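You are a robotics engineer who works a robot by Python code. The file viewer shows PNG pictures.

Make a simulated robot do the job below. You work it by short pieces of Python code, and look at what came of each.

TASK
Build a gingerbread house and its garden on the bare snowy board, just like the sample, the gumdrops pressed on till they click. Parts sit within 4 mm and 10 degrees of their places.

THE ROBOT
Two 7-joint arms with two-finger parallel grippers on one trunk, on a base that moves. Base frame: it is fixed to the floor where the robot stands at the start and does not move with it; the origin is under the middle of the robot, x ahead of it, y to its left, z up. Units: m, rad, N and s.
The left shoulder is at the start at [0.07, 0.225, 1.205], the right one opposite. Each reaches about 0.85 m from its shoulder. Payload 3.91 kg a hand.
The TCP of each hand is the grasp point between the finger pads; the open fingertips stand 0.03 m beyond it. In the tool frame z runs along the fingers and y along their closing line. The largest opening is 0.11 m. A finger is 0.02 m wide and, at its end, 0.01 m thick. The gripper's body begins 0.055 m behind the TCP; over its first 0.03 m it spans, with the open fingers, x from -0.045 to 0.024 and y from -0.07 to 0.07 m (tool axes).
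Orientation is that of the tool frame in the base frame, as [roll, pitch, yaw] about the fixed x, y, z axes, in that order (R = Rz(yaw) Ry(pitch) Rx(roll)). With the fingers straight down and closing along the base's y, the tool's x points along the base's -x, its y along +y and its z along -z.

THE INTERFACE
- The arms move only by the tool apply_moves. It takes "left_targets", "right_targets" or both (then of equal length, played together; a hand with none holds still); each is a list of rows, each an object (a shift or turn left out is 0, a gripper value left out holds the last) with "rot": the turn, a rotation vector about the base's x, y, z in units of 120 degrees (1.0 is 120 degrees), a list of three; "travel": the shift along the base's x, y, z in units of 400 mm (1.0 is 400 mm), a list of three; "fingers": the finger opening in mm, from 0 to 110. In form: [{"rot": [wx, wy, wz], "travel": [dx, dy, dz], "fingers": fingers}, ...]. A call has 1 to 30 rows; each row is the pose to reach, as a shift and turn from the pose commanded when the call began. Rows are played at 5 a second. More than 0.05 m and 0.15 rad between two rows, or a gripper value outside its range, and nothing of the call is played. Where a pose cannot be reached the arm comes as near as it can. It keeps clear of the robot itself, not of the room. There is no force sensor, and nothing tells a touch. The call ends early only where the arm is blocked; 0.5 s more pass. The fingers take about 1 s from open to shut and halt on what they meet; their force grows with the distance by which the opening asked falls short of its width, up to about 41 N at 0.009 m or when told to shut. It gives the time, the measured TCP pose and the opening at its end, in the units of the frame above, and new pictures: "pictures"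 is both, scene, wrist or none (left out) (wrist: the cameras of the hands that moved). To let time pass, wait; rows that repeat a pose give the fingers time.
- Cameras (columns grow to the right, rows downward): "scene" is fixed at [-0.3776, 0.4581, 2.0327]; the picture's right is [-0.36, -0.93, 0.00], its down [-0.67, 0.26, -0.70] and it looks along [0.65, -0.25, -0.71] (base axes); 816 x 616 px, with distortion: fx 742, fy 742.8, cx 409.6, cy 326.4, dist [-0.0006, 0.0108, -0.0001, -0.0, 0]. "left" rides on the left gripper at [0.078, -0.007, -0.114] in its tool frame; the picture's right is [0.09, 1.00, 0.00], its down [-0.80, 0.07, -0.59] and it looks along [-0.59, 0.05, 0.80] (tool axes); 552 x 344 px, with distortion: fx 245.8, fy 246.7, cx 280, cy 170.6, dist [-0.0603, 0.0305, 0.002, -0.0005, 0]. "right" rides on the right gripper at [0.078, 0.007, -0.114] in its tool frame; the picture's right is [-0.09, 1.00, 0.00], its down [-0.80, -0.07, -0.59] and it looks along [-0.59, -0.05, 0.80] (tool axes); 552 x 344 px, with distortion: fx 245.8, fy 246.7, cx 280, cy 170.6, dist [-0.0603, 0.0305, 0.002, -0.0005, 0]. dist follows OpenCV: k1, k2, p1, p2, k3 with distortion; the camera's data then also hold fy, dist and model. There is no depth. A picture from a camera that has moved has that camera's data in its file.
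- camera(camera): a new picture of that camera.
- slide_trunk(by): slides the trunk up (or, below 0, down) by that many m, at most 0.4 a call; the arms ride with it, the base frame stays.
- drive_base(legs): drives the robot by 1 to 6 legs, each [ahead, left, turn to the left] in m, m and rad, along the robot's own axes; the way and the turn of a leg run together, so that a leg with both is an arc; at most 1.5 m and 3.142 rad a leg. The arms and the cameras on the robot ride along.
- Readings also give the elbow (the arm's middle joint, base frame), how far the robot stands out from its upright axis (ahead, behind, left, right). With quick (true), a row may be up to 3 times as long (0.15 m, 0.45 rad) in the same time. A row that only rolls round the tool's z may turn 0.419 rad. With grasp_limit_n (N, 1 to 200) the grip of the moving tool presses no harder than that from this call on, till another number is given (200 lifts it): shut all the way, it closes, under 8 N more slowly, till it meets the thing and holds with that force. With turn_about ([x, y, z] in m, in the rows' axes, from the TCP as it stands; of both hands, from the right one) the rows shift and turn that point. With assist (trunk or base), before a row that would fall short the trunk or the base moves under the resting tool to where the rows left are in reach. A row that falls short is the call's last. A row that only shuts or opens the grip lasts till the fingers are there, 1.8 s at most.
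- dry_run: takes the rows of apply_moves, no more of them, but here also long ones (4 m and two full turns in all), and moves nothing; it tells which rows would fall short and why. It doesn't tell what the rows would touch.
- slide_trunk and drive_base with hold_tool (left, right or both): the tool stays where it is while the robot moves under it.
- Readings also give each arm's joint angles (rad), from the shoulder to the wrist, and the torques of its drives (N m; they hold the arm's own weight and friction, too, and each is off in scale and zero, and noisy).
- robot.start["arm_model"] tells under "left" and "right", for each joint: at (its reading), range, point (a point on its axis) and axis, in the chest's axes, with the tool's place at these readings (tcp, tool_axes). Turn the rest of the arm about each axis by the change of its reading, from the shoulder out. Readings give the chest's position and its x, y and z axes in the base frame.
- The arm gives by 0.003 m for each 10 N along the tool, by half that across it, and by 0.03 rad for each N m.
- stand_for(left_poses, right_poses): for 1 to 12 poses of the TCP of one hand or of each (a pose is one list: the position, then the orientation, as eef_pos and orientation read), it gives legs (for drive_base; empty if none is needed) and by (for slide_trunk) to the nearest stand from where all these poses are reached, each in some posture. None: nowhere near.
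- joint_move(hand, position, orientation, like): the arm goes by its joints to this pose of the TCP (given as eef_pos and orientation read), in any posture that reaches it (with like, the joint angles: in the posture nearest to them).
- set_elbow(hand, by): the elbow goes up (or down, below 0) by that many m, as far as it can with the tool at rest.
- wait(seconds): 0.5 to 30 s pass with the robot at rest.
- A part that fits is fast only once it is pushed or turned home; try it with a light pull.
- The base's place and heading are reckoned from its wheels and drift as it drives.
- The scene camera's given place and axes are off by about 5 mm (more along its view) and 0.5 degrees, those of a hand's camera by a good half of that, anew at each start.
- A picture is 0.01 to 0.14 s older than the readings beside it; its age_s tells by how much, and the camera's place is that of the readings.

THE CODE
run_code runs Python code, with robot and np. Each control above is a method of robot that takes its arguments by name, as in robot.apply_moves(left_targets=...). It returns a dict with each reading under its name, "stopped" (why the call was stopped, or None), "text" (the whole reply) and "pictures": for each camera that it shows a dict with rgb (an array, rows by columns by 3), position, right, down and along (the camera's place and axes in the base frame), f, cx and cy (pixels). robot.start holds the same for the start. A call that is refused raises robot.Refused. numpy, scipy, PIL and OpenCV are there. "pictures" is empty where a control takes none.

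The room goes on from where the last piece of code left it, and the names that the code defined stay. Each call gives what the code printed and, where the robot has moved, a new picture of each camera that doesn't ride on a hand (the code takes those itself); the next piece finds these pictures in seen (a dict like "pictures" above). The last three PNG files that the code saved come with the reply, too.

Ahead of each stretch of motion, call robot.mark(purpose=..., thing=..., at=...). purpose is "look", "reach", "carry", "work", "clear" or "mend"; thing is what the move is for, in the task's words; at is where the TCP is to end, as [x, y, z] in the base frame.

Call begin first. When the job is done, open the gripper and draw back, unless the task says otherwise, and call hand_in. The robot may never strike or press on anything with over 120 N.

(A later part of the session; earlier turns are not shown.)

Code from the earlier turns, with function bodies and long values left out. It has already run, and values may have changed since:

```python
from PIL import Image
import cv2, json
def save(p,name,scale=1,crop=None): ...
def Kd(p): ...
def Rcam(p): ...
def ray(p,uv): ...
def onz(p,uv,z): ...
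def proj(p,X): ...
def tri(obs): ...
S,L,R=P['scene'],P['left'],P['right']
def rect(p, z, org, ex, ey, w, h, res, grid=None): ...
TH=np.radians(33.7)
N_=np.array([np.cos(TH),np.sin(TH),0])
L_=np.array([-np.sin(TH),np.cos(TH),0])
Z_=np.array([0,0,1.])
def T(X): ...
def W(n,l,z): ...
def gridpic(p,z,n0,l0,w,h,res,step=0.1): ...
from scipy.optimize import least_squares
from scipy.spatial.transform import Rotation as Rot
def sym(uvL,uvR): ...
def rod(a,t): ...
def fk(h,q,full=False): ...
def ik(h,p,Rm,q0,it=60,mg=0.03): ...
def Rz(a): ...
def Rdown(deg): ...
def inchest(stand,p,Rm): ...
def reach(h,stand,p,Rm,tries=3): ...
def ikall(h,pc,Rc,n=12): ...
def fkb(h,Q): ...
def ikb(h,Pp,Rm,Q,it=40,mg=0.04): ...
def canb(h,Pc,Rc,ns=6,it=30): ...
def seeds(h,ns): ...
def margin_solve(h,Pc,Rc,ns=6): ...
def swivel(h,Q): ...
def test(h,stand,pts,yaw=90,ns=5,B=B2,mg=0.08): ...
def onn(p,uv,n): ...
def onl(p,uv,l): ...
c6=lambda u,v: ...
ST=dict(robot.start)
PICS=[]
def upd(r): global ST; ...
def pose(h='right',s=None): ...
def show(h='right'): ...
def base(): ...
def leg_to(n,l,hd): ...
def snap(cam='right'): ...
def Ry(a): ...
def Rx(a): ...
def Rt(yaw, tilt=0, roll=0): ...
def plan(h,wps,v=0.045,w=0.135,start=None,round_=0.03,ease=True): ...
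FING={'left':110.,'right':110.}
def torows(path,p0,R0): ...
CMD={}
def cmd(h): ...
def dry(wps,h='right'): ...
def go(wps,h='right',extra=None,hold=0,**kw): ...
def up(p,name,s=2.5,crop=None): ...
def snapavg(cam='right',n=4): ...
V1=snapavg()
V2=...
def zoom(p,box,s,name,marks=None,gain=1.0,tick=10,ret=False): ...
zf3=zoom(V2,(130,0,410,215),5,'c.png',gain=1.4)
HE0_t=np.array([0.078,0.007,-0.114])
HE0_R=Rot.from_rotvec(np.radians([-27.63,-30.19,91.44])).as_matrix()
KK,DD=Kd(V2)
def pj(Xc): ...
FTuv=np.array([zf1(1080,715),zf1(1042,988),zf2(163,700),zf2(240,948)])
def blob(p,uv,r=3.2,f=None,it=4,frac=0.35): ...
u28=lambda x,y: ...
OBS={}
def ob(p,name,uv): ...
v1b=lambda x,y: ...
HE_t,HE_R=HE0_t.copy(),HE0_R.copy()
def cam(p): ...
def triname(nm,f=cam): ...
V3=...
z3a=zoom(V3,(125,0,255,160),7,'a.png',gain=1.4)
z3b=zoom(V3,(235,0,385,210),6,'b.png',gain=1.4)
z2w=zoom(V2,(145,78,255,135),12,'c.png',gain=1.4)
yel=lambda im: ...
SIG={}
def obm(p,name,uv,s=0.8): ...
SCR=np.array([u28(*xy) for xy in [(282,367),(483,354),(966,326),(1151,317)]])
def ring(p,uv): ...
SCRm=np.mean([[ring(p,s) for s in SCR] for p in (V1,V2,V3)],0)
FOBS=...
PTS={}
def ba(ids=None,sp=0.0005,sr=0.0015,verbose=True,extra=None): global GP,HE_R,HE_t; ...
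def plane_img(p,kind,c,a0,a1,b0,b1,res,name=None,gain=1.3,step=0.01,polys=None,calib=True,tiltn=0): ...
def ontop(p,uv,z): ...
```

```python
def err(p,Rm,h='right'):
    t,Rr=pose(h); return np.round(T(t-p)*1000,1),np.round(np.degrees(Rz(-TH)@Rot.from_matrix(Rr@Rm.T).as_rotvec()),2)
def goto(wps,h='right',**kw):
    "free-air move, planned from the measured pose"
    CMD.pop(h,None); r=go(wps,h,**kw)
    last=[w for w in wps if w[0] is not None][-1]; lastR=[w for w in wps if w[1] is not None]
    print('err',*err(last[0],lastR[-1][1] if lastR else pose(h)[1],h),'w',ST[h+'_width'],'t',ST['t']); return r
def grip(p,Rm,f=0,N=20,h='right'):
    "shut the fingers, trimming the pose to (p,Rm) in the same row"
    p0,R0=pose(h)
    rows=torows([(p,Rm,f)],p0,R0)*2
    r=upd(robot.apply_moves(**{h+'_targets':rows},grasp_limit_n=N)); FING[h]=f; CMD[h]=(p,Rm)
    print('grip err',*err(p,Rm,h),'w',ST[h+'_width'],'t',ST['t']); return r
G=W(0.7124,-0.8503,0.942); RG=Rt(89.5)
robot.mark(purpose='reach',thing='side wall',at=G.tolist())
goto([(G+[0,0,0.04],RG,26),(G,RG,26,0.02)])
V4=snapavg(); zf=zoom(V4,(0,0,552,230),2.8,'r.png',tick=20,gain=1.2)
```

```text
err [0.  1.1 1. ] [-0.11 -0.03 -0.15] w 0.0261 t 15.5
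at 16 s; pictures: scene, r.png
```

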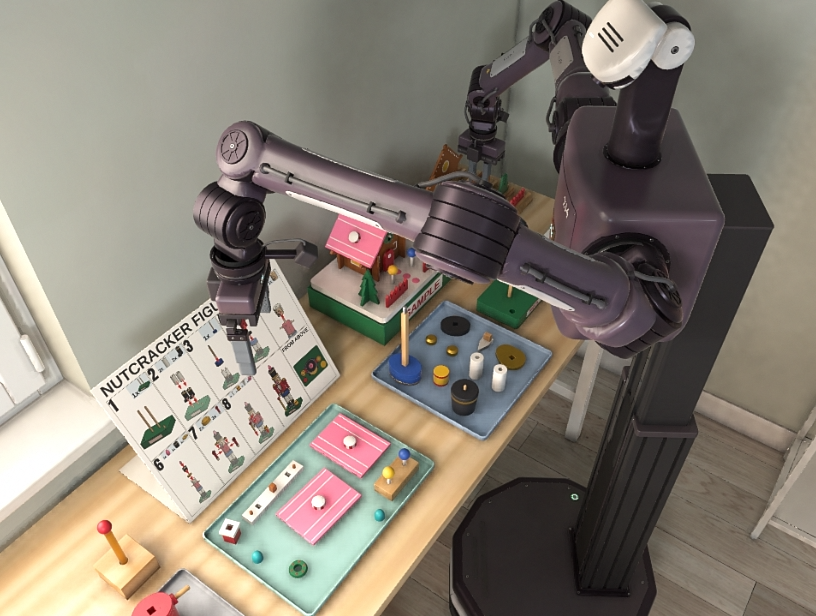

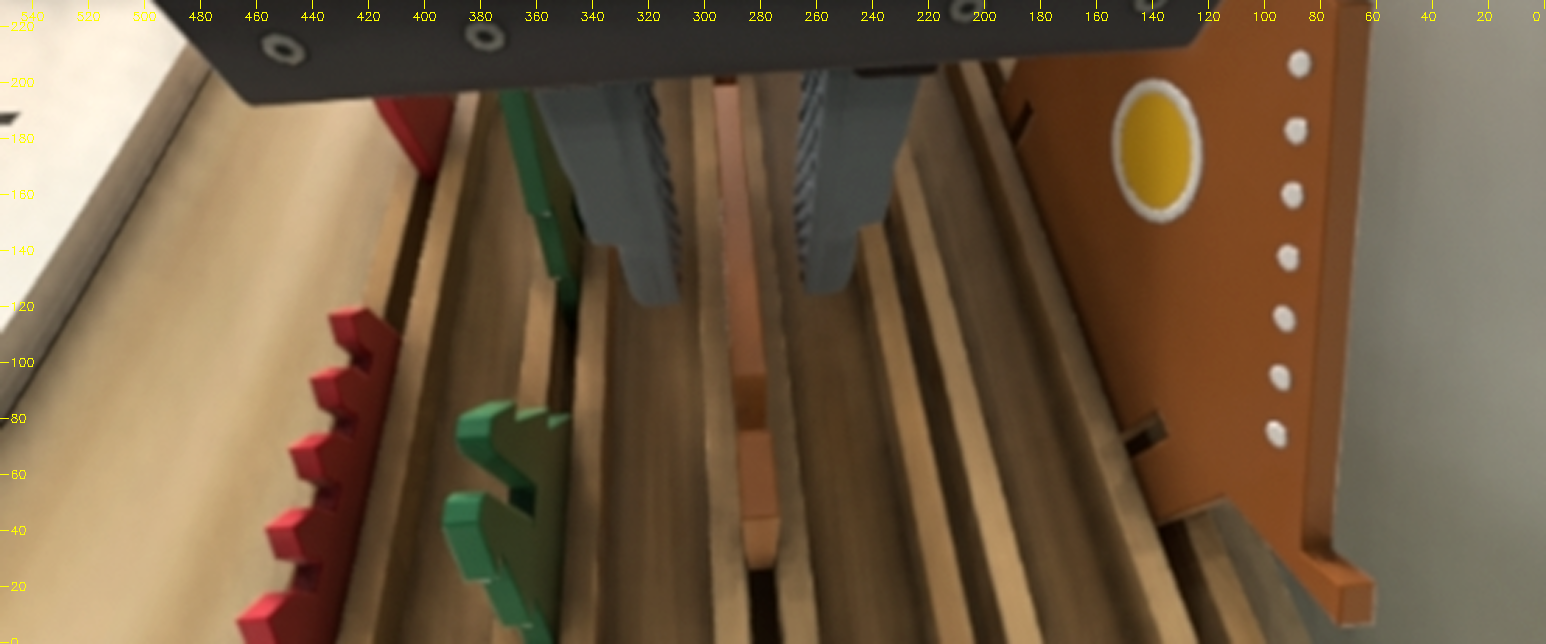

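```python
for i,xy in enumerate([(1299,63),(1296,130),(1292,195),(1288,257),(1284,318),(1280,377),(1276,434)]): ob(V4,'g2_%d'%(i+7),blob(V4,zf(*xy),r=6))
for i,xy in enumerate([(727,907),(724,993),(722,1078)]): ob(V3,'g2_%d'%(i+10),blob(V3,z3a(*xy),r=4.5))
ob(V2,'g2_10',blob(V2,zf3(1040,192),r=2.5)); OBS.pop((9,'g2_10'))
ba()
grip(G,RG,0,20)
V5=snapavg(); zf=zoom(V5,(200,0,380,215),5,'r.png',tick=20,gain=1.2)
HELD=dict(name='w2',pose=pose())
# board from V3 and the scene picture
for nm,uv3,uvS in [('Lslot back',(472.5,113),(360+755/4,120+539/4)),('Lslot front',(511,110.5),(360+828/4,120+568/4)),('Rslot back',(511,27),(360+829/4,120+455/4))]:
    print(nm,T(tri([(cam(V3),uv3),(S,uvS)])[0]),ontop(V3,uv3,0.87))
```

```text
cost 5.9627941123975985 he mm [-0.1858 -5.6328  2.1388] +- [0.7276 0.1989 1.0022] deg [-0.0975 -0.1634 -0.1493] +- [0.0769 0.1658 0.0978]
g [-0.225   1.003  -0.3982 -0.9827 -0.2526  0.6043 -0.1046]
8 dp [-0.03 -0.12  0.15] [-0.03 -0.03 -0.  ] rms 0.04 16
9 dp [0.08 0.11 0.05] [ 0.03  0.   -0.01] rms 0.06 26
10 dp [-0.07  0.42  0.01] [0.01 0.01 0.03] rms 0.07 16
11 dp [ 0.01 -0.4  -0.21] [-0.    0.01 -0.02] rms 0.03 6
scr [ 0.  -0.  -0.1 -0.1 -0.1  0.1  0.   0. ] fing [-0.1  0.1  0.2  0.4 -0.1  0.5 -0.  -0.1  0.1 -0.   0.7 -0.4 -0.3 -0.6]
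[]
grip err [ 0.4  0.7 -0.8] [0.06 0.32 0.36] w 0.0048 t 17.0
Lslot back [ 0.4598 -0.7403  0.8677] [ 0.4569 -0.7434  0.87  ]
Lslot front [ 0.411  -0.7405  0.8692] [ 0.4063 -0.7429  0.87  ]
Rslot back [ 0.4595 -0.8396  0.8694] [ 0.454  -0.8428  0.87  ]
at 17 s; pictures: scene, r.png
```

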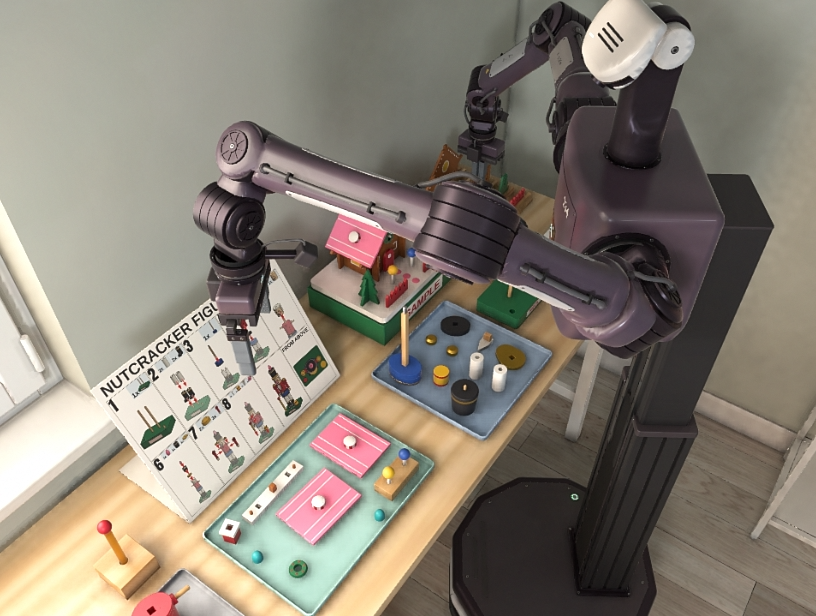

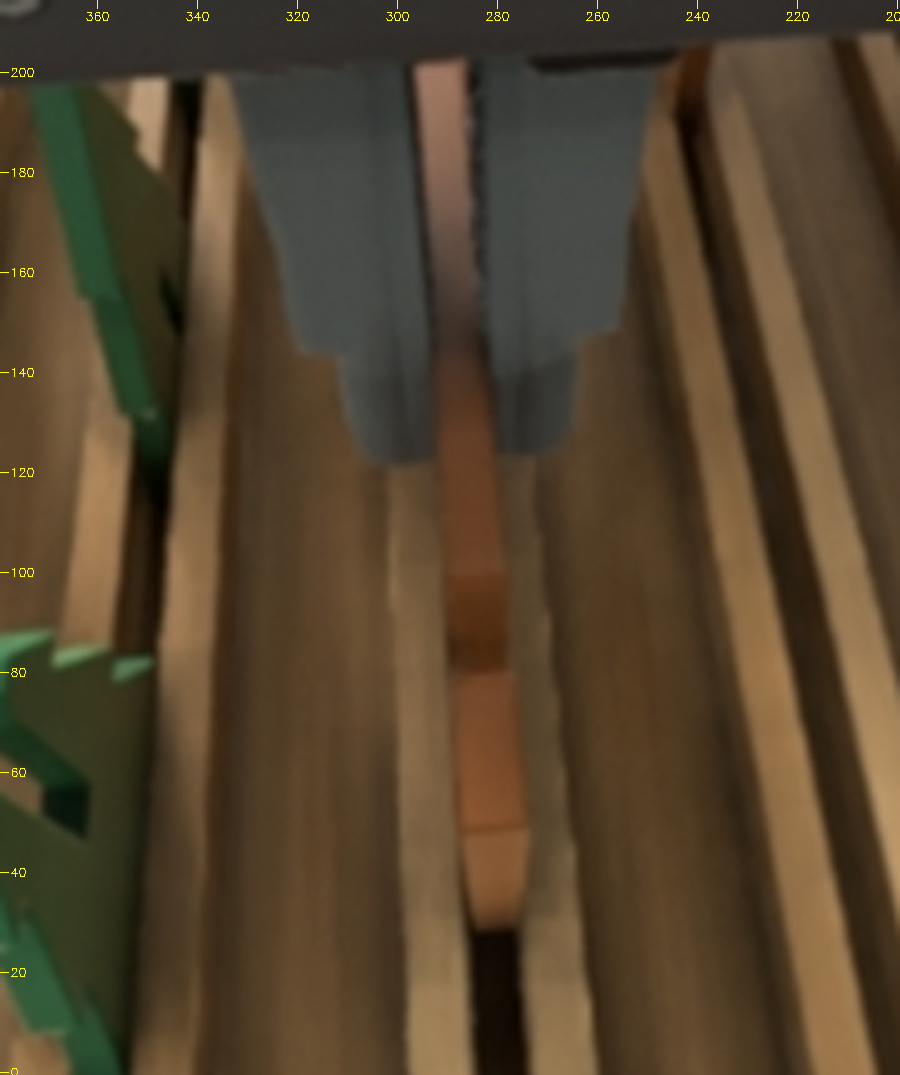

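```python
def toolray(uv):
    n=cv2.undistortPointsIter(np.array([[uv]],float),KK,DD,None,None,(3,50,1e-9))[0,0]
    v=HE_R@np.array([n[0],n[1],1.]); return HE_t,v/np.linalg.norm(v)
def toolon(uv,ax,c):
    o,v=toolray(uv); return o+v*(c-o[ax])/v[ax]
t,Rm=HELD['pose']
HELD['c']=Rm.T@(W(0.7124,-0.8503,0.934)-t); print('top centre in tool',HELD['c'],'up in tool',Rm.T@Z_)
for xy in [(495,829),(497,929),(483,671),(476,576)]: print(xy,toolon(zf(*xy),2,HELD['c'][2]),toolon(zf(*xy),0,HELD['c'][0]+0.058))
wp=[(G+[0,0,0.015],RG,None,0.012),(G+[0,0,0.10],RG,None),(W(0.60,-0.83,1.05),Rt(80),None),(W(0.45,-0.80,1.02),Rt(50),None)]
print(dry(wp+[(W(0.432,-0.742,0.97),Rt(0),None),(W(0.432,-0.742,0.935),Rt(0),None)]))
```

```text
top centre in tool [0.0007 0.0003 0.0072] up in tool [-0.001   0.0056 -1.    ]
(495, 829) [ 0.0569 -0.      0.0072] [ 0.0587  0.0001 -0.0029]
(497, 929) [0.0648 0.0005 0.0072] [0.0587 0.     0.064 ]
(483, 671) [ 0.0428 -0.0001  0.0072] [ 0.0587  0.0006 -0.0467]
(476, 576) [ 0.0334 -0.0001  0.0072] [ 0.0587  0.0007 -0.0605]
(10, 'every row is in reach')
at 17 s; pictures: scene
```

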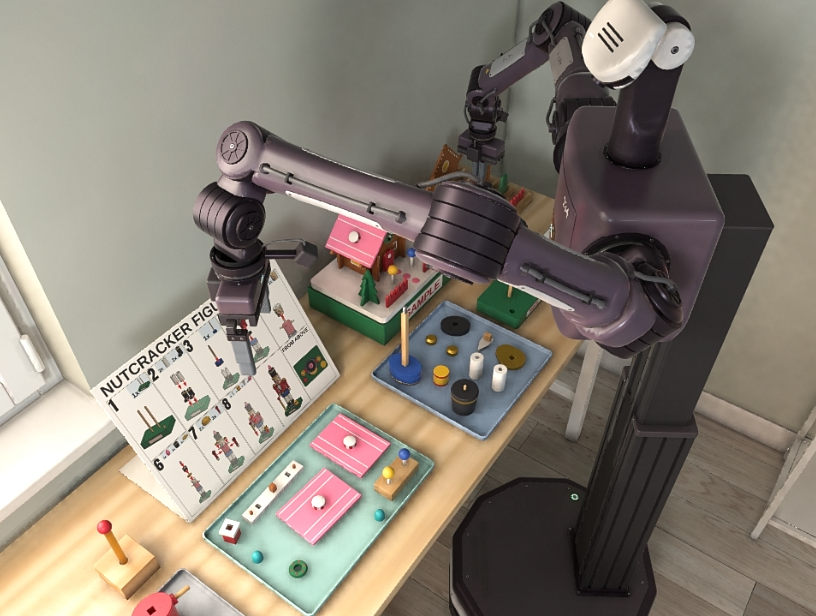

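```python
def profile(p,pts,ch=lambda im:im[...,0]):
    uv=proj(cam(p),pts).astype(np.float32)
    return cv2.remap(p['rgb'].astype(np.float32),uv[None,:,0],uv[None,:,1],cv2.INTER_CUBIC)[0]
ims=[plane_img(v,'z',0.934,-0.78,-0.925,0.70,0.725,0.0001,gain=1.5) for v in (V3,V4,V5)]
ims.append(plane_img(V2,'n',0.7095,-0.78,-0.925,0.915,0.945,0.0001))
save(np.vstack(ims),'a.png')
for i in (10,11): print(PICS[i]['tcp'][0],np.degrees(Rot.from_matrix(PICS[i]['tcp'][1]).as_euler('xyz')))
for p in (V3,V4,V5):
    t,Rm=p['tcp']; print(Rm.T@(p['position']-t),np.degrees(Rot.from_matrix(Rm.T@Rcam(p)).as_rotvec()))
```

```text
[ 1.04   -0.2882  1.0595] [179.8515   0.0573 -56.379 ]
[ 1.0639 -0.3112  0.943 ] [-179.966    -0.1146  -56.952 ]
[ 0.0768  0.0069 -0.114 ] [-27.6365 -30.175   91.5876]
[ 0.0769  0.0077 -0.1127] [-27.5584 -30.2157  91.4003]
[ 0.0782  0.0066 -0.113 ] [-27.5163 -30.1528  91.5079]
at 17 s; pictures: a.png
```

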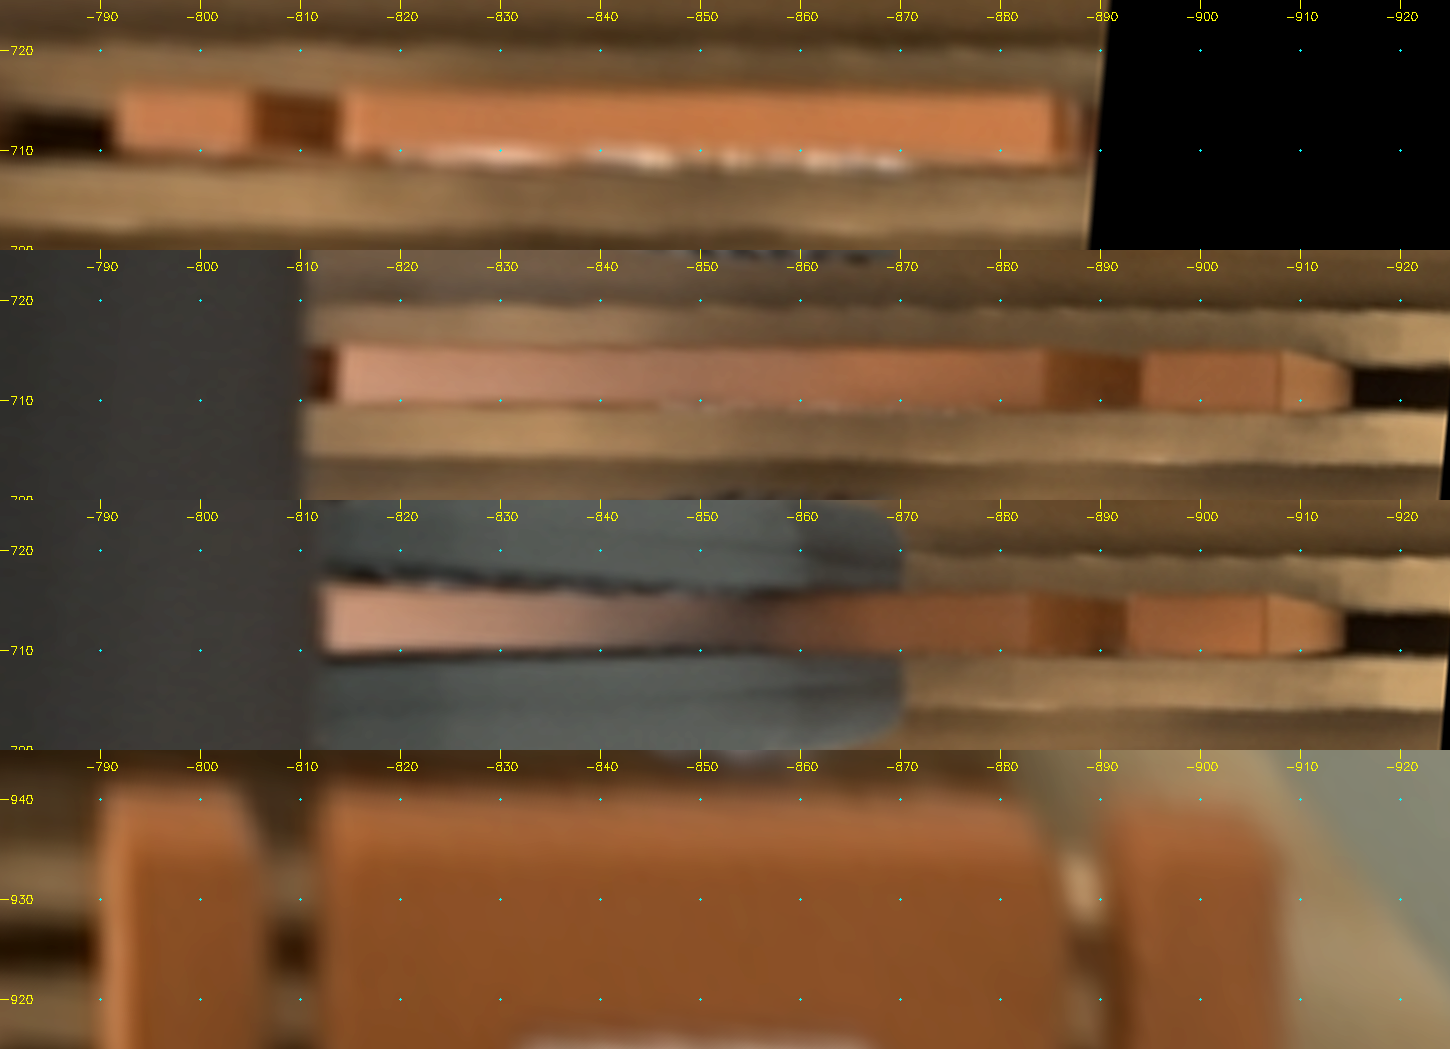

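```python
def autoobs(p,names,r=None,size=0.0022,f=None,frac=0.35,tol=4):
    q=cam(p); n=0
    for nm in names:
        if nm not in PTS: continue
        Xc=(PTS[nm]-q['position'])@Rcam(q)
        if Xc[2]<0.02 or abs(Xc[0]/Xc[2])>1.3: continue
        uv=proj(q,PTS[nm])[0]; rr=r or max(2.6,size/Xc[2]*246*1.35)
        if not(rr<uv[0]<551-rr and rr<uv[1]<205): continue
        b=blob(p,uv,r=rr,f=f,frac=frac)
        if np.linalg.norm(b-uv)<tol: ob(p,nm,b); n+=1
    return n
print(autoobs(V5,['g2_%d'%i for i in range(8,13)],tol=6))
def camtcp(p):
    "TCP pose implied by the camera's given pose"
    Rm=Rcam(p)@HEg_R.T; return p['position']-Rm@HEg_t,Rm
ps=[p for p in PICS if p['cam']=='right' and p['id'] not in (4,5,6,7)]
HEg_t=np.mean([p['tcp'][1].T@(p['position']-p['tcp'][0]) for p in ps],0); HEg_R=Rot.from_matrix([p['tcp'][1].T@Rcam(p) for p in ps]).mean().as_matrix()
ba(sp=0.001)
for p in (V1,V2,V3,V4,V5):
    t,Rm=camtcp(p); print(p['id'],'cam-implied minus reading',T(t-p['tcp'][0])*1000,np.degrees(Rot.from_matrix(Rm@p['tcp'][1].T).as_rotvec()))
```

```text
5
cost 5.645722268442972 he mm [-0.3605 -5.6423  1.9571] +- [0.7717 0.2157 1.1295] deg [-0.1086 -0.0679 -0.1437] +- [0.0833 0.1859 0.1079]
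g [-0.2004  0.8051 -0.4992 -1.0383 -0.251   0.6319 -0.0569]
8 dp [-0.04 -0.08  0.26] [-0.02 -0.01  0.01] rms 0.03 16
9 dp [0.28 0.18 0.06] [ 0.02  0.   -0.01] rms 0.06 26
10 dp [-0.35  0.78 -0.11] [0.   0.01 0.01] rms 0.07 16
11 dp [-0.14 -0.24 -0.58] [-0.  0. -0.] rms 0.04 6
12 dp [ 0.24 -0.62  0.35] [-0.   -0.01 -0.01] rms 0.05 5
scr [ 0.  -0.  -0.1 -0.1 -0.1  0.1  0.   0. ] fing [-0.1  0.1  0.1  0.4 -0.1  0.5 -0.  -0.1  0.1 -0.   0.6 -0.4 -0.3 -0.6]
[]
8 cam-implied minus reading [-0.2283 -0.9205  0.695 ] [ 0.0293 -0.0635 -0.0167]
9 cam-implied minus reading [ 0.63    0.0104 -0.213 ] [0.1041 0.1071 0.0022]
10 cam-implied minus reading [0.2124 0.5659 0.7066] [-0.0092  0.041  -0.0933]
11 cam-implied minus reading [-0.5516  0.4728 -0.6061] [ 0.0497 -0.0742  0.0608]
12 cam-implied minus reading [ 0.5196 -1.0171 -0.32  ] [-0.0348 -0.0765 -0.0235]
at 17 s; pictures: none, as the robot has not moved
```

```python
def fuse(p):
    if 'tcp0' not in p: p['tcp0']=p['tcp']
    t,Rm=camtcp(p); t0,R0=p['tcp0']
    p['tcp']=((t+t0)/2,Rot.from_matrix([Rm,R0]).mean().as_matrix())
for p in PICS:
    if p['cam']=='right': fuse(p)
def look(n=4):
    p=snapavg('right',n); fuse(p); return p
ba(sp=0.0004,sr=0.001)
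robot.mark(purpose='carry',thing='side wall',at=W(0.432,-0.742,0.935).tolist())
r=go(wp); print(err(wp[-1][0],wp[-1][1])); show()
V6=look(); zf=zoom(V6,(0,0,552,230),2.8,'r.png',tick=20,gain=1.0)
```

```text
cost 7.326700711804651 he mm [-0.0574 -5.6579  2.1337] +- [0.6606 0.1855 0.9216] deg [-0.1301 -0.1937 -0.1348] +- [0.0715 0.1428 0.0902]
g [-0.0832  0.9348 -0.4314 -1.0013 -0.2417  0.626  -0.0655]
8 dp [0.   0.03 0.01] [-0.   -0.    0.01] rms 0.04 16
9 dp [ 0.02 -0.03 -0.01] [ 0.01  0.   -0.01] rms 0.06 26
10 dp [-0.36  0.37 -0.11] [-0.    0.02  0.01] rms 0.07 16
11 dp [ 0.12 -0.42 -0.22] [-0.    0.01 -0.01] rms 0.05 6
12 dp [0.17 0.07 0.35] [ 0.   -0.01  0.  ] rms 0.06 5
scr [ 0.  -0.1 -0.1 -0.1 -0.   0.1  0.   0.1] fing [-0.2  0.1  0.1  0.3 -0.1  0.6 -0.1 -0.   0.  -0.   0.6 -0.4 -0.3 -0.6]
[]
(array([-0.7, -3.7, -1. ]), array([-0.13,  0.38,  0.33]))
right t=20.4 nlz [ 0.4493 -0.8037  1.019 ] rpy [ 0.21  0.34 50.33] w 0.0052 q [ 0.5   2.43 -1.89  2.15 -0.28  0.18  0.94] trunk 1.3653
at 20 s; pictures: scene, r.png
```

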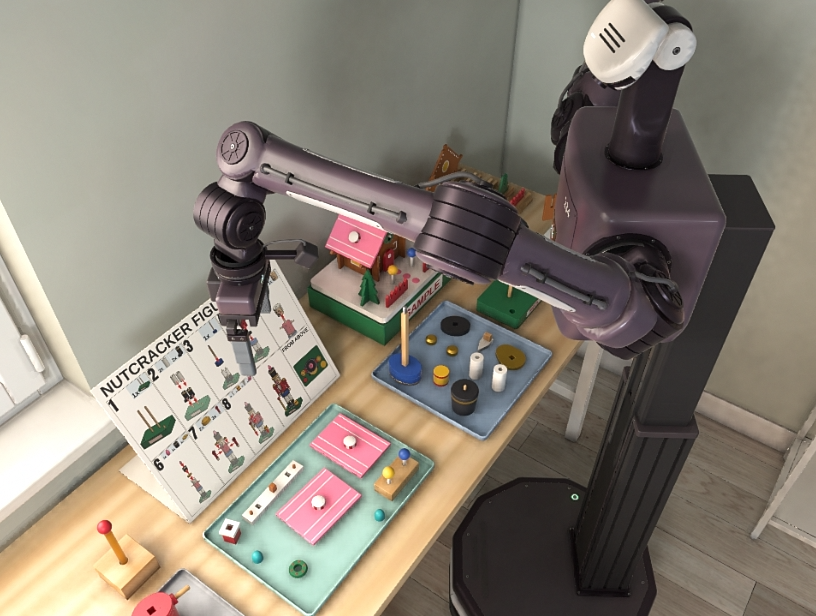

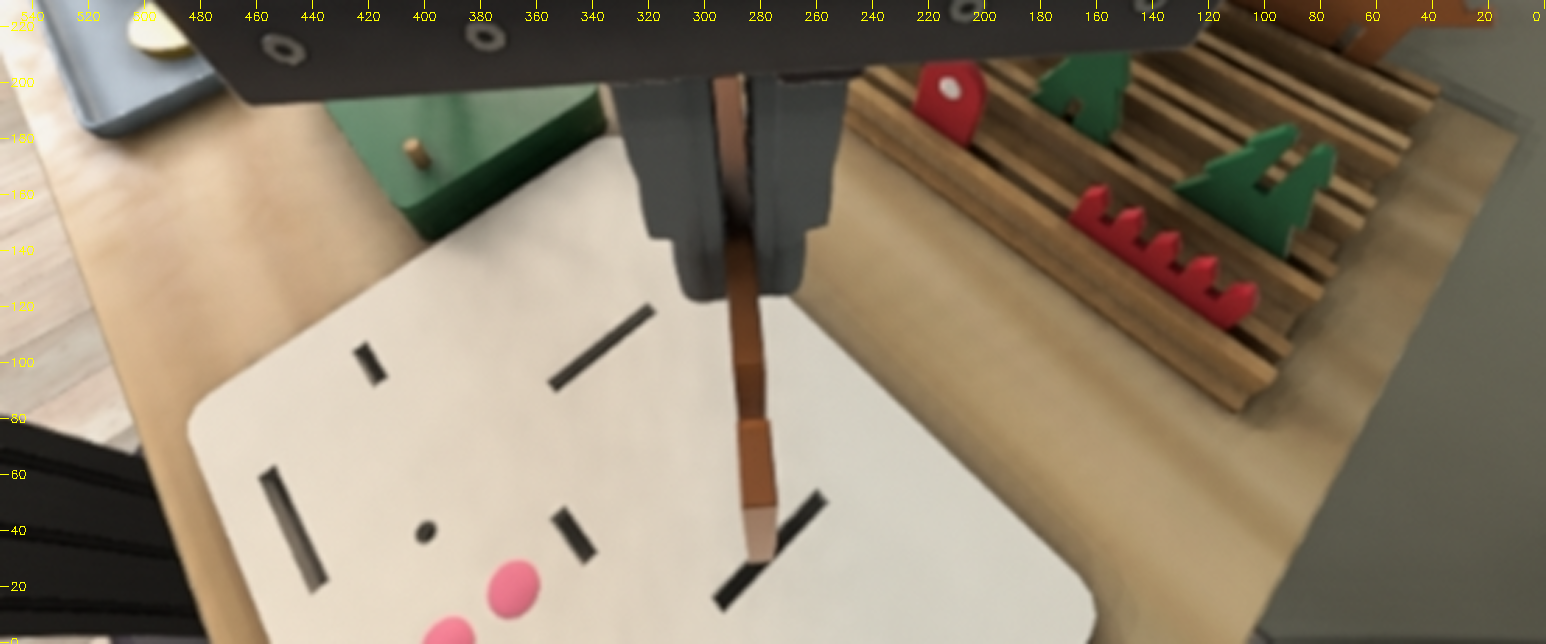

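```python
ZB=0.868
plane_img(V6,'z',ZB,-0.64,-0.95,0.29,0.53,0.00025,'a.png',gain=1.0)
plane_img(V3,'z',ZB,-0.64,-0.95,0.29,0.53,0.00025,'b.png',gain=1.0)
z6=zoom(V6,(255,15,310,110),11,'c.png')
```

```text
at 20 s; pictures: a.png, b.png, c.png
```

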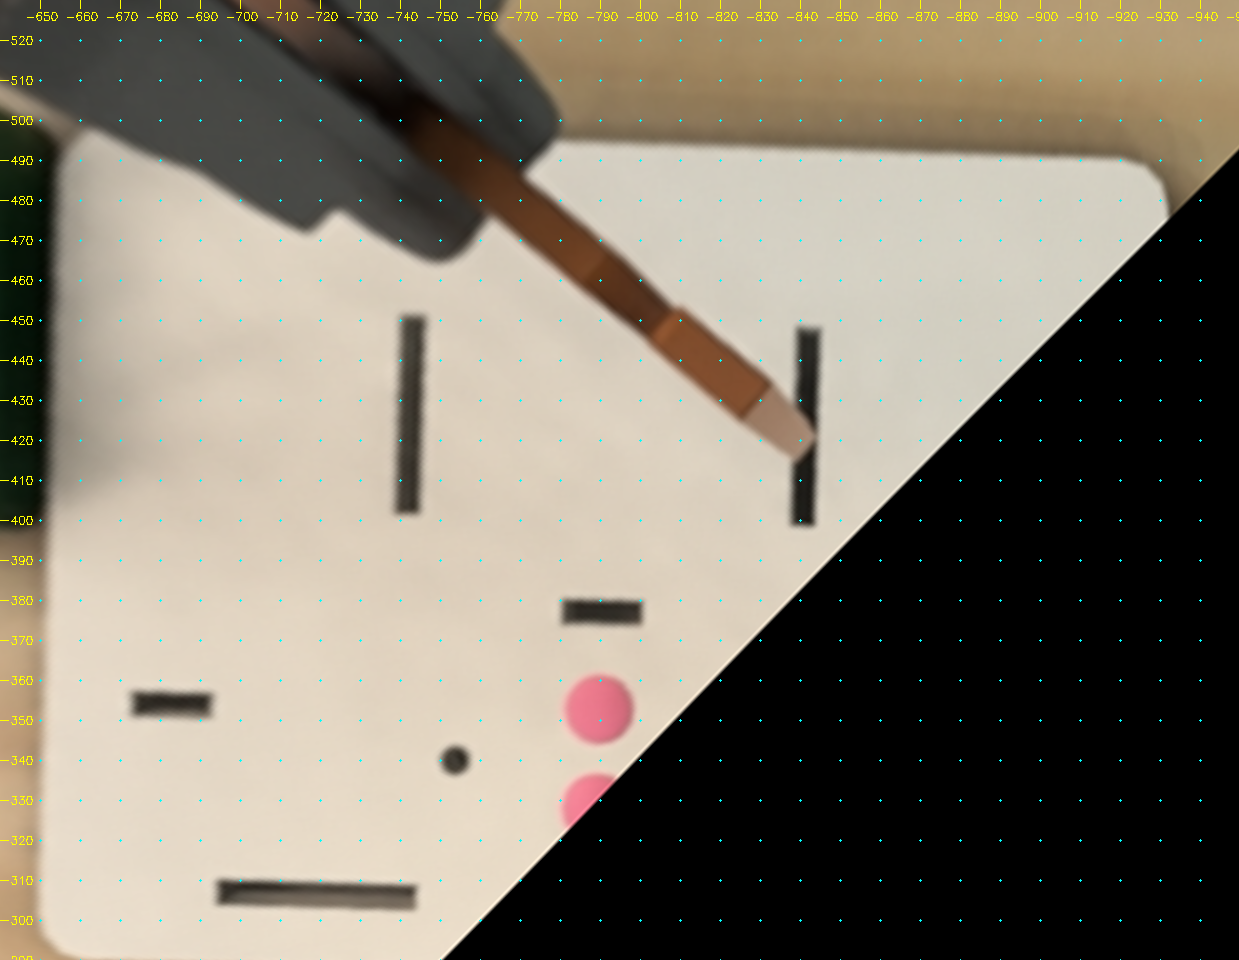

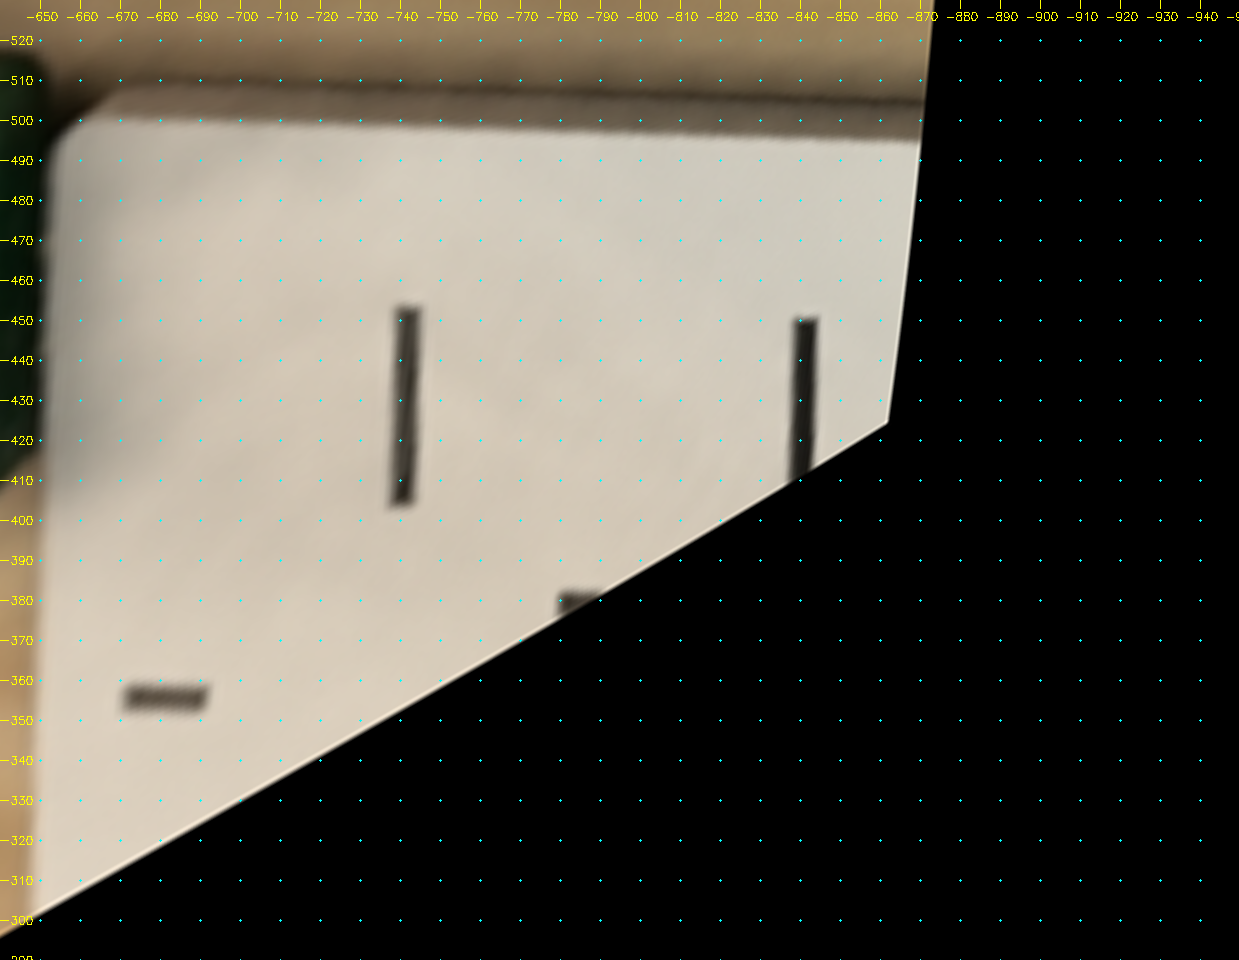

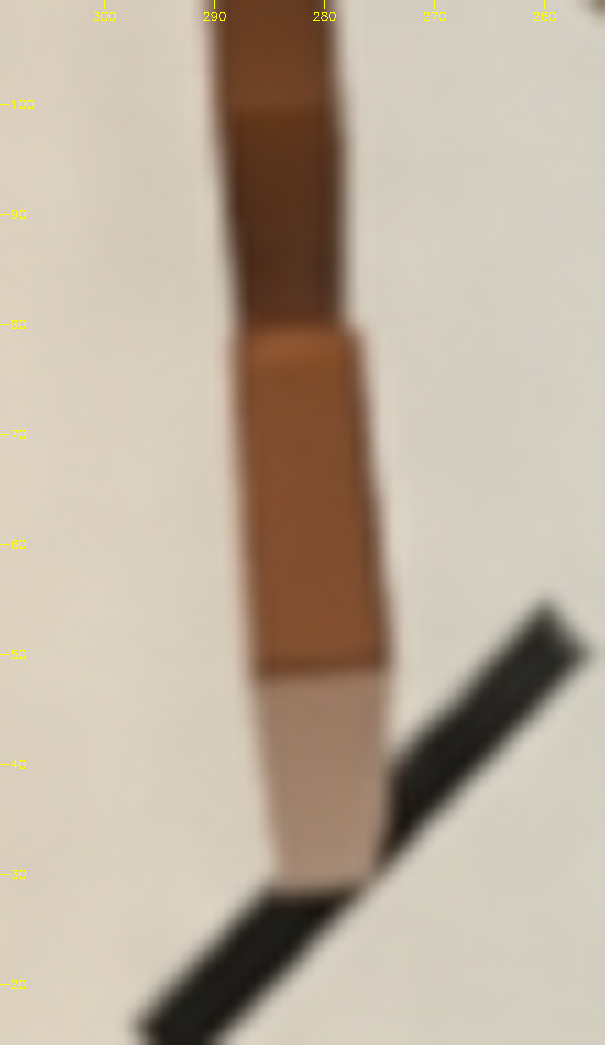

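```python
from scipy.ndimage import gaussian_filter1d, map_coordinates
def sample(p,X):
    q=cam(p); X=np.asarray(X); uv=pj((X.reshape(-1,3)-q['position'])@Rcam(q))
    out=np.stack([map_coordinates(p['rgb'][...,c].astype(float),[uv[:,1],uv[:,0]],order=3,mode='nearest') for c in range(3)],-1)
    return out.reshape(X.shape[:-1]+(3,))
def edge(p,c,d,t,half,rng_=0.0025,sign=1,ch=(0.3,0.4,0.3)):
    "offset along d from c of the strongest edge (sign=+1: brighter along d), averaged over +-half along t"
    s=np.arange(-rng_,rng_,0.00005); w=np.linspace(-half,half,15)
    g=(sample(p,c+s[:,None,None]*d+w[None,:,None]*t)@np.array(ch)).mean(1)
    dg=gaussian_filter1d(g,3,order=1); dg=dg*sign if sign else np.abs(dg)
    k=np.argmax(dg); lo=k;hi=k
    while lo>0 and dg[lo-1]>0.5*dg[k]: lo-=1
    while hi<len(s)-1 and dg[hi+1]>0.5*dg[k]: hi+=1
    ww=dg[lo:hi+1]-0.5*dg[k]
    return (s[lo:hi+1]*ww).sum()/ww.sum()
BA_=np.radians(-1.65)
def slotfit(p,c,along,Lg,Wd=0.0065,ends=(1,1),it=2,seg=None):
    c=np.array(c,float); a=Rz(BA_)@(N_ if along=='n' else L_); b=np.cross(Z_,a)
    for k in range(it):
        sg=seg or (-Lg*0.3,Lg*0.3)
        ys=[]
        for s in sg:
            e1=edge(p,c+a*s+b*Wd/2,b,a,Lg*0.1); e2=edge(p,c+a*s-b*Wd/2,-b,a,Lg*0.1); ys.append(((e1-e2)/2,Wd+e1+e2))
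        ys=np.array(ys); ang=(ys[1,0]-ys[0,0])/(sg[1]-sg[0]); c=c+b*(ys[0,0]-ang*sg[0] if seg is None else ys[:,0].mean())
        f1=edge(p,c+a*Lg/2,a,b,Wd*0.2); f2=edge(p,c-a*Lg/2,-a,b,Wd*0.2)
        c=c+a*((f1-f2)/2 if ends==(1,1) else f1 if ends[0] else -f2)
    return c,np.round([1000*(Lg+f1+f2),1000*ys[:,1].mean(),np.degrees(BA_+ang)],2)
def discfit(p,c,r,ch=(0.3,0.4,0.3),it=2,sign=1,e1=None,e2=None,angs=None,rng_=0.0022):
    c=np.array(c,float); e1=N_ if e1 is None else e1; e2=L_ if e2 is None else e2
    th=np.radians(np.arange(0,360,30) if angs is None else np.array(angs))
    for k in range(it):
        o=np.array([edge(p,c+r*(np.cos(t)*e1+np.sin(t)*e2),np.cos(t)*e1+np.sin(t)*e2,-np.sin(t)*e1+np.cos(t)*e2,r*0.15,rng_,sign,ch) for t in th])
        A=np.c_[np.cos(th),np.sin(th),np.ones(len(th))]; x=np.linalg.lstsq(A,o,rcond=None)[0]
        c=c+x[0]*e1+x[1]*e2; r+=x[2]
    return c,np.round([r*1000,1000*np.std(o-A@x)],2)
def obX(p,nm,X,s=None):
    ob(p,nm,proj(cam(p),X)[0])
    if s: SIG[(p['id'],nm)]=s
SL={'wallL':('n',0.0495),'wallR':('n',0.0495),'door':('l',0.020),'treeL':('l',0.020),'treeR':('l',0.020),'fenceL':('l',0.0495),'fenceR':('l',0.0495)}
for p,lst in [(V6,dict(wallL=(0.4265,-0.7425),wallR=(0.4235,-0.8412),door=(0.377,-0.7905),treeL=(0.354,-0.683),fenceL=(0.3065,-0.719))),(V3,dict(wallL=(0.4285,-0.741),treeL=(0.3555,-0.681)))]:
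    for nm,c in lst.items():
        X,i=slotfit(p,W(*c,ZB),*SL[nm]); print(p['id'],nm,T(X),i); obX(p,nm,X)
X,i=slotfit(V3,W(0.4258,-0.8405,ZB),'n',0.0495,ends=(1,0),seg=(0,0.015)); print(T(X),i); obX(V3,'wallR',X,0.5)
X,i=discfit(V6,W(0.34,-0.7537,ZB),0.0035); print(T(X),i); obX(V6,'holeL',X)
X,i=discfit(V6,W(0.353,-0.7897,ZB),0.0085,ch=(0,1,0)); print(T(X),i); obX(V6,'dot0',X)
ba(sp=0.0004,sr=0.001)
for n in ('wallL','wallR','treeL'): print(n,T(PTS[n]))
print(toolon(z6(320,673),2,0.0072),toolon(z6(325,891),0,0.0569))
```

```text
13 wallL [ 0.4264 -0.7426  0.868 ] [49.42  5.85 -1.75]
13 wallR [ 0.4233 -0.8415  0.868 ] [49.16  5.65 -1.98]
13 door [ 0.377  -0.7905  0.868 ] [19.81  5.81 -1.38]
13 treeL [ 0.354 -0.683  0.868] [19.41  5.74 -1.22]
13 fenceL [ 0.3063 -0.7192  0.868 ] [49.42  6.22 -1.62]
10 wallL [ 0.4285 -0.7414  0.868 ] [49.38  5.92 -1.64]
10 treeL [ 0.3554 -0.6814  0.868 ] [20.27  5.74 -1.74]
[ 0.4255 -0.8408  0.868 ] [50.06  5.65 -1.5 ]
[ 0.34   -0.7538  0.868 ] [3.37 0.04]
[ 0.3527 -0.7899  0.868 ] [8.54 0.06]
cost 8.414256165910961 he mm [-0.0126 -5.7305  1.8325] +- [0.6532 0.1717 0.8859] deg [-0.1389 -0.1777 -0.1881] +- [0.0695 0.1408 0.0797]
g [-0.0246  0.6486 -0.4324 -1.0027 -0.2331  0.6646 -0.1878]
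8 dp [-0.05  0.04 -0.05] [-0.    0.01  0.  ] rms 0.04 16
9 dp [ 0.03 -0.13  0.03] [ 0.01 -0.   -0.02] rms 0.06 26
10 dp [-0.36  0.32 -0.21] [-0.   -0.    0.05] rms 0.07 19
11 dp [ 0.15 -0.49 -0.24] [-0.    0.01 -0.01] rms 0.05 6
12 dp [0.19 0.   0.34] [ 0.   -0.01  0.  ] rms 0.06 5
13 dp [0.01 0.26 0.14] [ 0.01  0.01 -0.01] rms 0.05 3
scr [ 0.  -0.  -0.  -0.1 -0.   0.1  0.   0. ] fing [-0.2  0.1  0.   0.4 -0.1  0.5 -0.1 -0.1  0.1 -0.   0.6 -0.4 -0.4 -0.6]
[]
wallL [ 0.4265 -0.7411  0.866 ]
wallR [ 0.4235 -0.841   0.8659]
treeL [ 0.3534 -0.6812  0.8664]
[ 0.0571 -0.      0.0072] [ 0.0569 -0.0001  0.0818]
at 20 s; pictures: none, as the robot has not moved
```

```python
ZB=0.866
V0=PICS[2]
v1a=lambda x,y:(551.5-70-(x+0.5)/6,343.5-130-(y+0.5)/6)
v0b=lambda x,y:(551.5-(552-360)-(x+0.5)/6,343.5-(344-160)-(y+0.5)/6)
red=lambda im:im[...,0]-im[...,1]
for nm,a1,a0 in [('sdot0',None,(601,689)),('sdot1',(738,1004),(562,775)),('sdot2',(643,1125),(520,865))]:
    if a1: ob(V1,nm,blob(V1,v1a(*a1),r=11,f=red,frac=0.5))
    ob(V0,nm,blob(V0,v0b(*a0),r=7.5,f=red,frac=0.5))
for nm,a1,a0 in [('syel',(576,755),(465,647)),('sblue',(909,863),(709,787)),('sgum',(726,163),(673,508)),('sknobR',(1210,300),(967,453)),('sroofRfl',(1222,715),(942,770)),('sroofRfh',(812,298),(733,590)),('sroofRbl',(1428,352),(1080,342)),('sridgeFL',(624,232),(597,552)),('sridgeFR',(752,252),(693,600)),('stab',(805,163),(705,441))]:
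    obm(V1,nm,v1a(*a1),0.7); obm(V0,nm,v0b(*a0),0.7)
for nm,xy in [('sknobR',(113,430)),('sroofRfl',(113,600))]: obm(V2,nm,u28(*xy),0.8)
ba(sp=0.0004,sr=0.001)
for n in PTS:
    if n[0]=='s': print(n,T(PTS[n]))
zs=PTS['sdot1'][2]
b=ontop(V1,v1a(1088,912),zs); print('wall foot',b,'top',onn(cam(V1),v1a(1050,622),b[0]))
b=ontop(V1,v1a(1203,878),zs); print('gable foot',b)
b=ontop(V1,v1a(680,778),zs); print('left wall foot',b)
```

```text
cost 14.781144544941052 he mm [-0.2173 -5.6689  2.2459] +- [0.5986 0.1678 0.8107] deg [-0.1208 -0.1205 -0.1576] +- [0.0668 0.1273 0.0741]
g [-0.1993  1.1315 -0.4164 -0.9932 -0.2419  0.6297  0.1511]
2 dp [-0.1  -0.12 -0.  ] [-0.01  0.01 -0.01] rms 0.35 12
8 dp [-0.13  0.21  0.07] [-0.    0.   -0.01] rms 0.20 28
9 dp [ 0.17 -0.11 -0.03] [-0.   -0.02 -0.01] rms 0.14 28
10 dp [-0.37  0.34 -0.24] [-0.    0.    0.05] rms 0.07 19
11 dp [ 0.17 -0.56 -0.25] [-0.    0.01 -0.01] rms 0.05 6
12 dp [ 0.22 -0.07  0.33] [ 0.   -0.01  0.  ] rms 0.06 5
13 dp [0.02 0.3  0.14] [ 0.02  0.01 -0.01] rms 0.05 3
scr [ 0.  -0.  -0.1 -0.1 -0.1  0.1  0.   0. ] fing [-0.2  0.1  0.1  0.4 -0.1  0.6 -0.1 -0.   0.1 -0.   0.6 -0.4 -0.3 -0.5]
[]
sdot1 [ 0.6577 -0.4274  0.9248]
sdot2 [ 0.6333 -0.4268  0.9243]
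syel [ 0.6696 -0.3916  0.963 ]
sblue [ 0.6679 -0.4638  0.9632]
sgum [ 0.6971 -0.4293  1.0731]
sknobR [ 0.7532 -0.4885  1.0301]
sroofRfl [ 0.6914 -0.5115  0.9902]
sroofRfh [ 0.6912 -0.4468  1.0549]
sroofRbl [ 0.8165 -0.5163  0.989 ]
sridgeFL [ 0.6837 -0.4183  1.0657]
sridgeFR [ 0.6847 -0.4412  1.0647]
stab [ 0.7159 -0.43    1.0659]
wall foot [ 0.6975 -0.4797  0.9248] top [ 0.6975 -0.4786  0.9947]
gable foot [ 0.7122 -0.4977  0.9248]
left wall foot [ 0.7005 -0.3812  0.9248]
at 20 s; pictures: none, as the robot has not moved
```

```python
ZB=float(np.mean([PTS[n][2] for n in ('wallL','wallR','treeL')])); print(ZB)
BA_=np.radians(-1.72)
for nm in ('door','fenceL','holeL','dot0'): PTS[nm]=onz(cam(V6),OBS[(13,nm)],ZB)
HELD['c']=np.array([-0.0013,0,0.0772])   # middle of the wall's lower edge in the tool frame
RP=Rt(-1.72); PP=PTS['wallL']-RP@HELD['c']; print(T(PP))
goto([(PP+[0,0,0.045],RP,None),(PP+[0,0,0.016],RP,None,0.015)])
V7=look(); zf=zoom(V7,(0,0,552,230),2.8,'r.png',tick=20,gain=1.0); show()
```

```text
0.8653727853683754
[ 0.4253 -0.741   0.9425]
err [1.1 3.9 0.5] [-0.21 -0.11  0.08] w 0.0052 t 22.8
right t=22.8 nlz [ 0.4264 -0.7372  0.959 ] rpy [-0.21 -0.11 -1.64] w 0.0052 q [ 0.73  2.3  -2.1   2.24 -0.3  -0.12  1.82] trunk 1.3653
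at 23 s; pictures: scene, r.png
```

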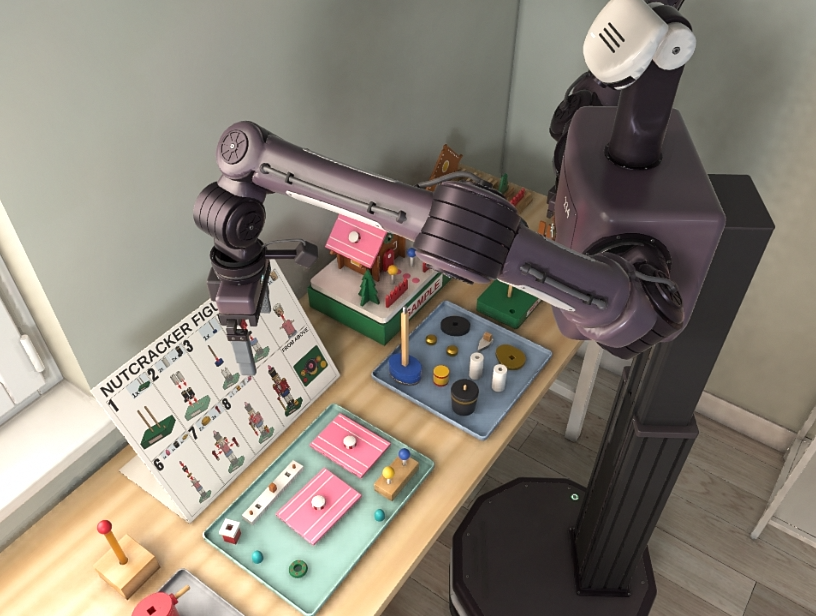

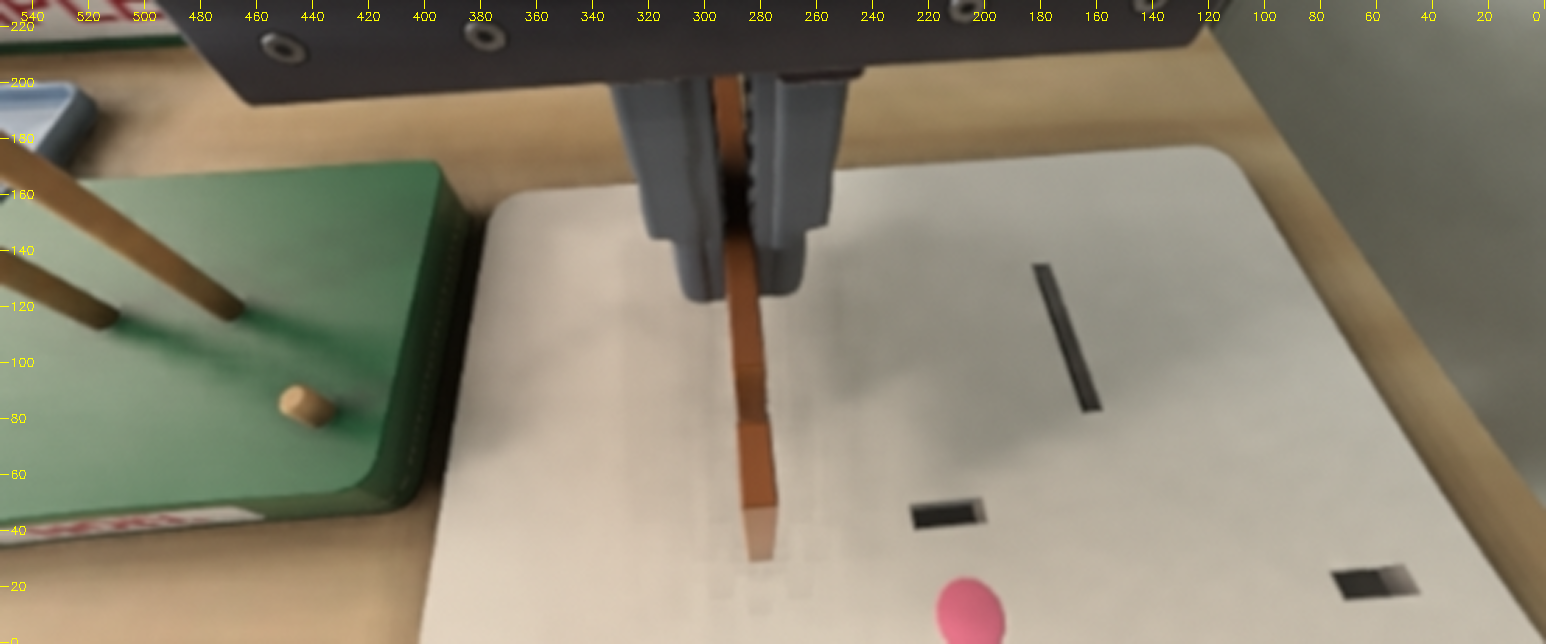

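```python
p=V7
X,i=slotfit(p,PTS['wallR'],*SL['wallR']); print(T(X-PTS['wallR'])*1000,i); obX(p,'wallR',X)
X,i=slotfit(p,PTS['door'],'l',0.0198,ends=(1,0)); print(T(X-PTS['door'])*1000,i); obX(p,'door',X)
X,i=discfit(p,PTS['dot0'],0.0085,ch=(0,1,0),angs=[-90,-60,-30,0,30,60,90]); print(T(X-PTS['dot0'])*1000,i); obX(p,'dot0',X)
X,i=slotfit(p,W(0.3475,-0.897,ZB),'l',0.0198,ends=(1,0)); print(T(X),i); obX(p,'treeR',X)
ba(sp=0.0004,sr=0.001)
for n in ('wallL','wallR','treeL','door','dot0'): print(n,T(PTS[n]))
t,Rm=p['fit']; print('lower edge minus slot',T(t+Rm@HELD['c']-PTS['wallL'])*1000,np.degrees(Rz(-TH)@Rot.from_matrix(Rm@RP.T).as_rotvec()))
print('fit-CMD',T(t-CMD['right'][0])*1000)
plane_img(V7,'z',ZB,-0.70,-0.93,0.33,0.47,0.00016,'a.png',gain=1.0);
```

```text
[-0.3756  0.4414  0.    ] [50.16  6.29 -1.72]
[-0.732   0.7915  0.    ] [20.38  5.96 -2.41]
[-0.5081  0.5856  0.    ] [8.64 0.02]
[ 0.3464 -0.896   0.8654] [20.3   6.32 -1.57]
cost 15.078279051900179 he mm [-0.268  -5.6634  2.295 ] +- [0.5905 0.1491 0.79  ] deg [-0.1194 -0.1189 -0.155 ] +- [0.0594 0.1211 0.0659]
g [-0.237   1.1718 -0.4261 -0.9985 -0.2486  0.6091  0.1267]
2 dp [-0.1  -0.13 -0.  ] [-0.01  0.01 -0.01] rms 0.35 12
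8 dp [-0.14  0.2   0.06] [-0.    0.   -0.01] rms 0.20 28
9 dp [ 0.17 -0.1  -0.04] [-0.   -0.02 -0.01] rms 0.14 28
10 dp [-0.33  0.35 -0.3 ] [ 0.   -0.    0.05] rms 0.07 19
11 dp [ 0.19 -0.56 -0.24] [-0.    0.01 -0.01] rms 0.05 6
12 dp [ 0.23 -0.07  0.34] [ 0.   -0.01  0.  ] rms 0.06 5
13 dp [-0.15  0.32  0.14] [ 0.01  0.02 -0.  ] rms 0.05 5
14 dp [ 0.1  -0.04  0.03] [-0. -0. -0.] rms 0.04 3
scr [ 0.  -0.1 -0.1 -0.1 -0.1  0.1  0.   0. ] fing [-0.1  0.1  0.1  0.4 -0.1  0.5 -0.1 -0.   0.  -0.   0.6 -0.4 -0.3 -0.6]
[]
wallL [ 0.4265 -0.7409  0.8649]
wallR [ 0.4234 -0.8409  0.8649]
treeL [ 0.3532 -0.6808  0.8651]
door [ 0.3764 -0.7893  0.864 ]
dot0 [ 0.3518 -0.7887  0.8644]
lower edge minus slot [ 0.665   3.0451 17.9744] [-0.1938 -0.0865  0.0863]
fit-CMD [0.4188 3.5027 1.606 ]
at 23 s; pictures: a.png
```

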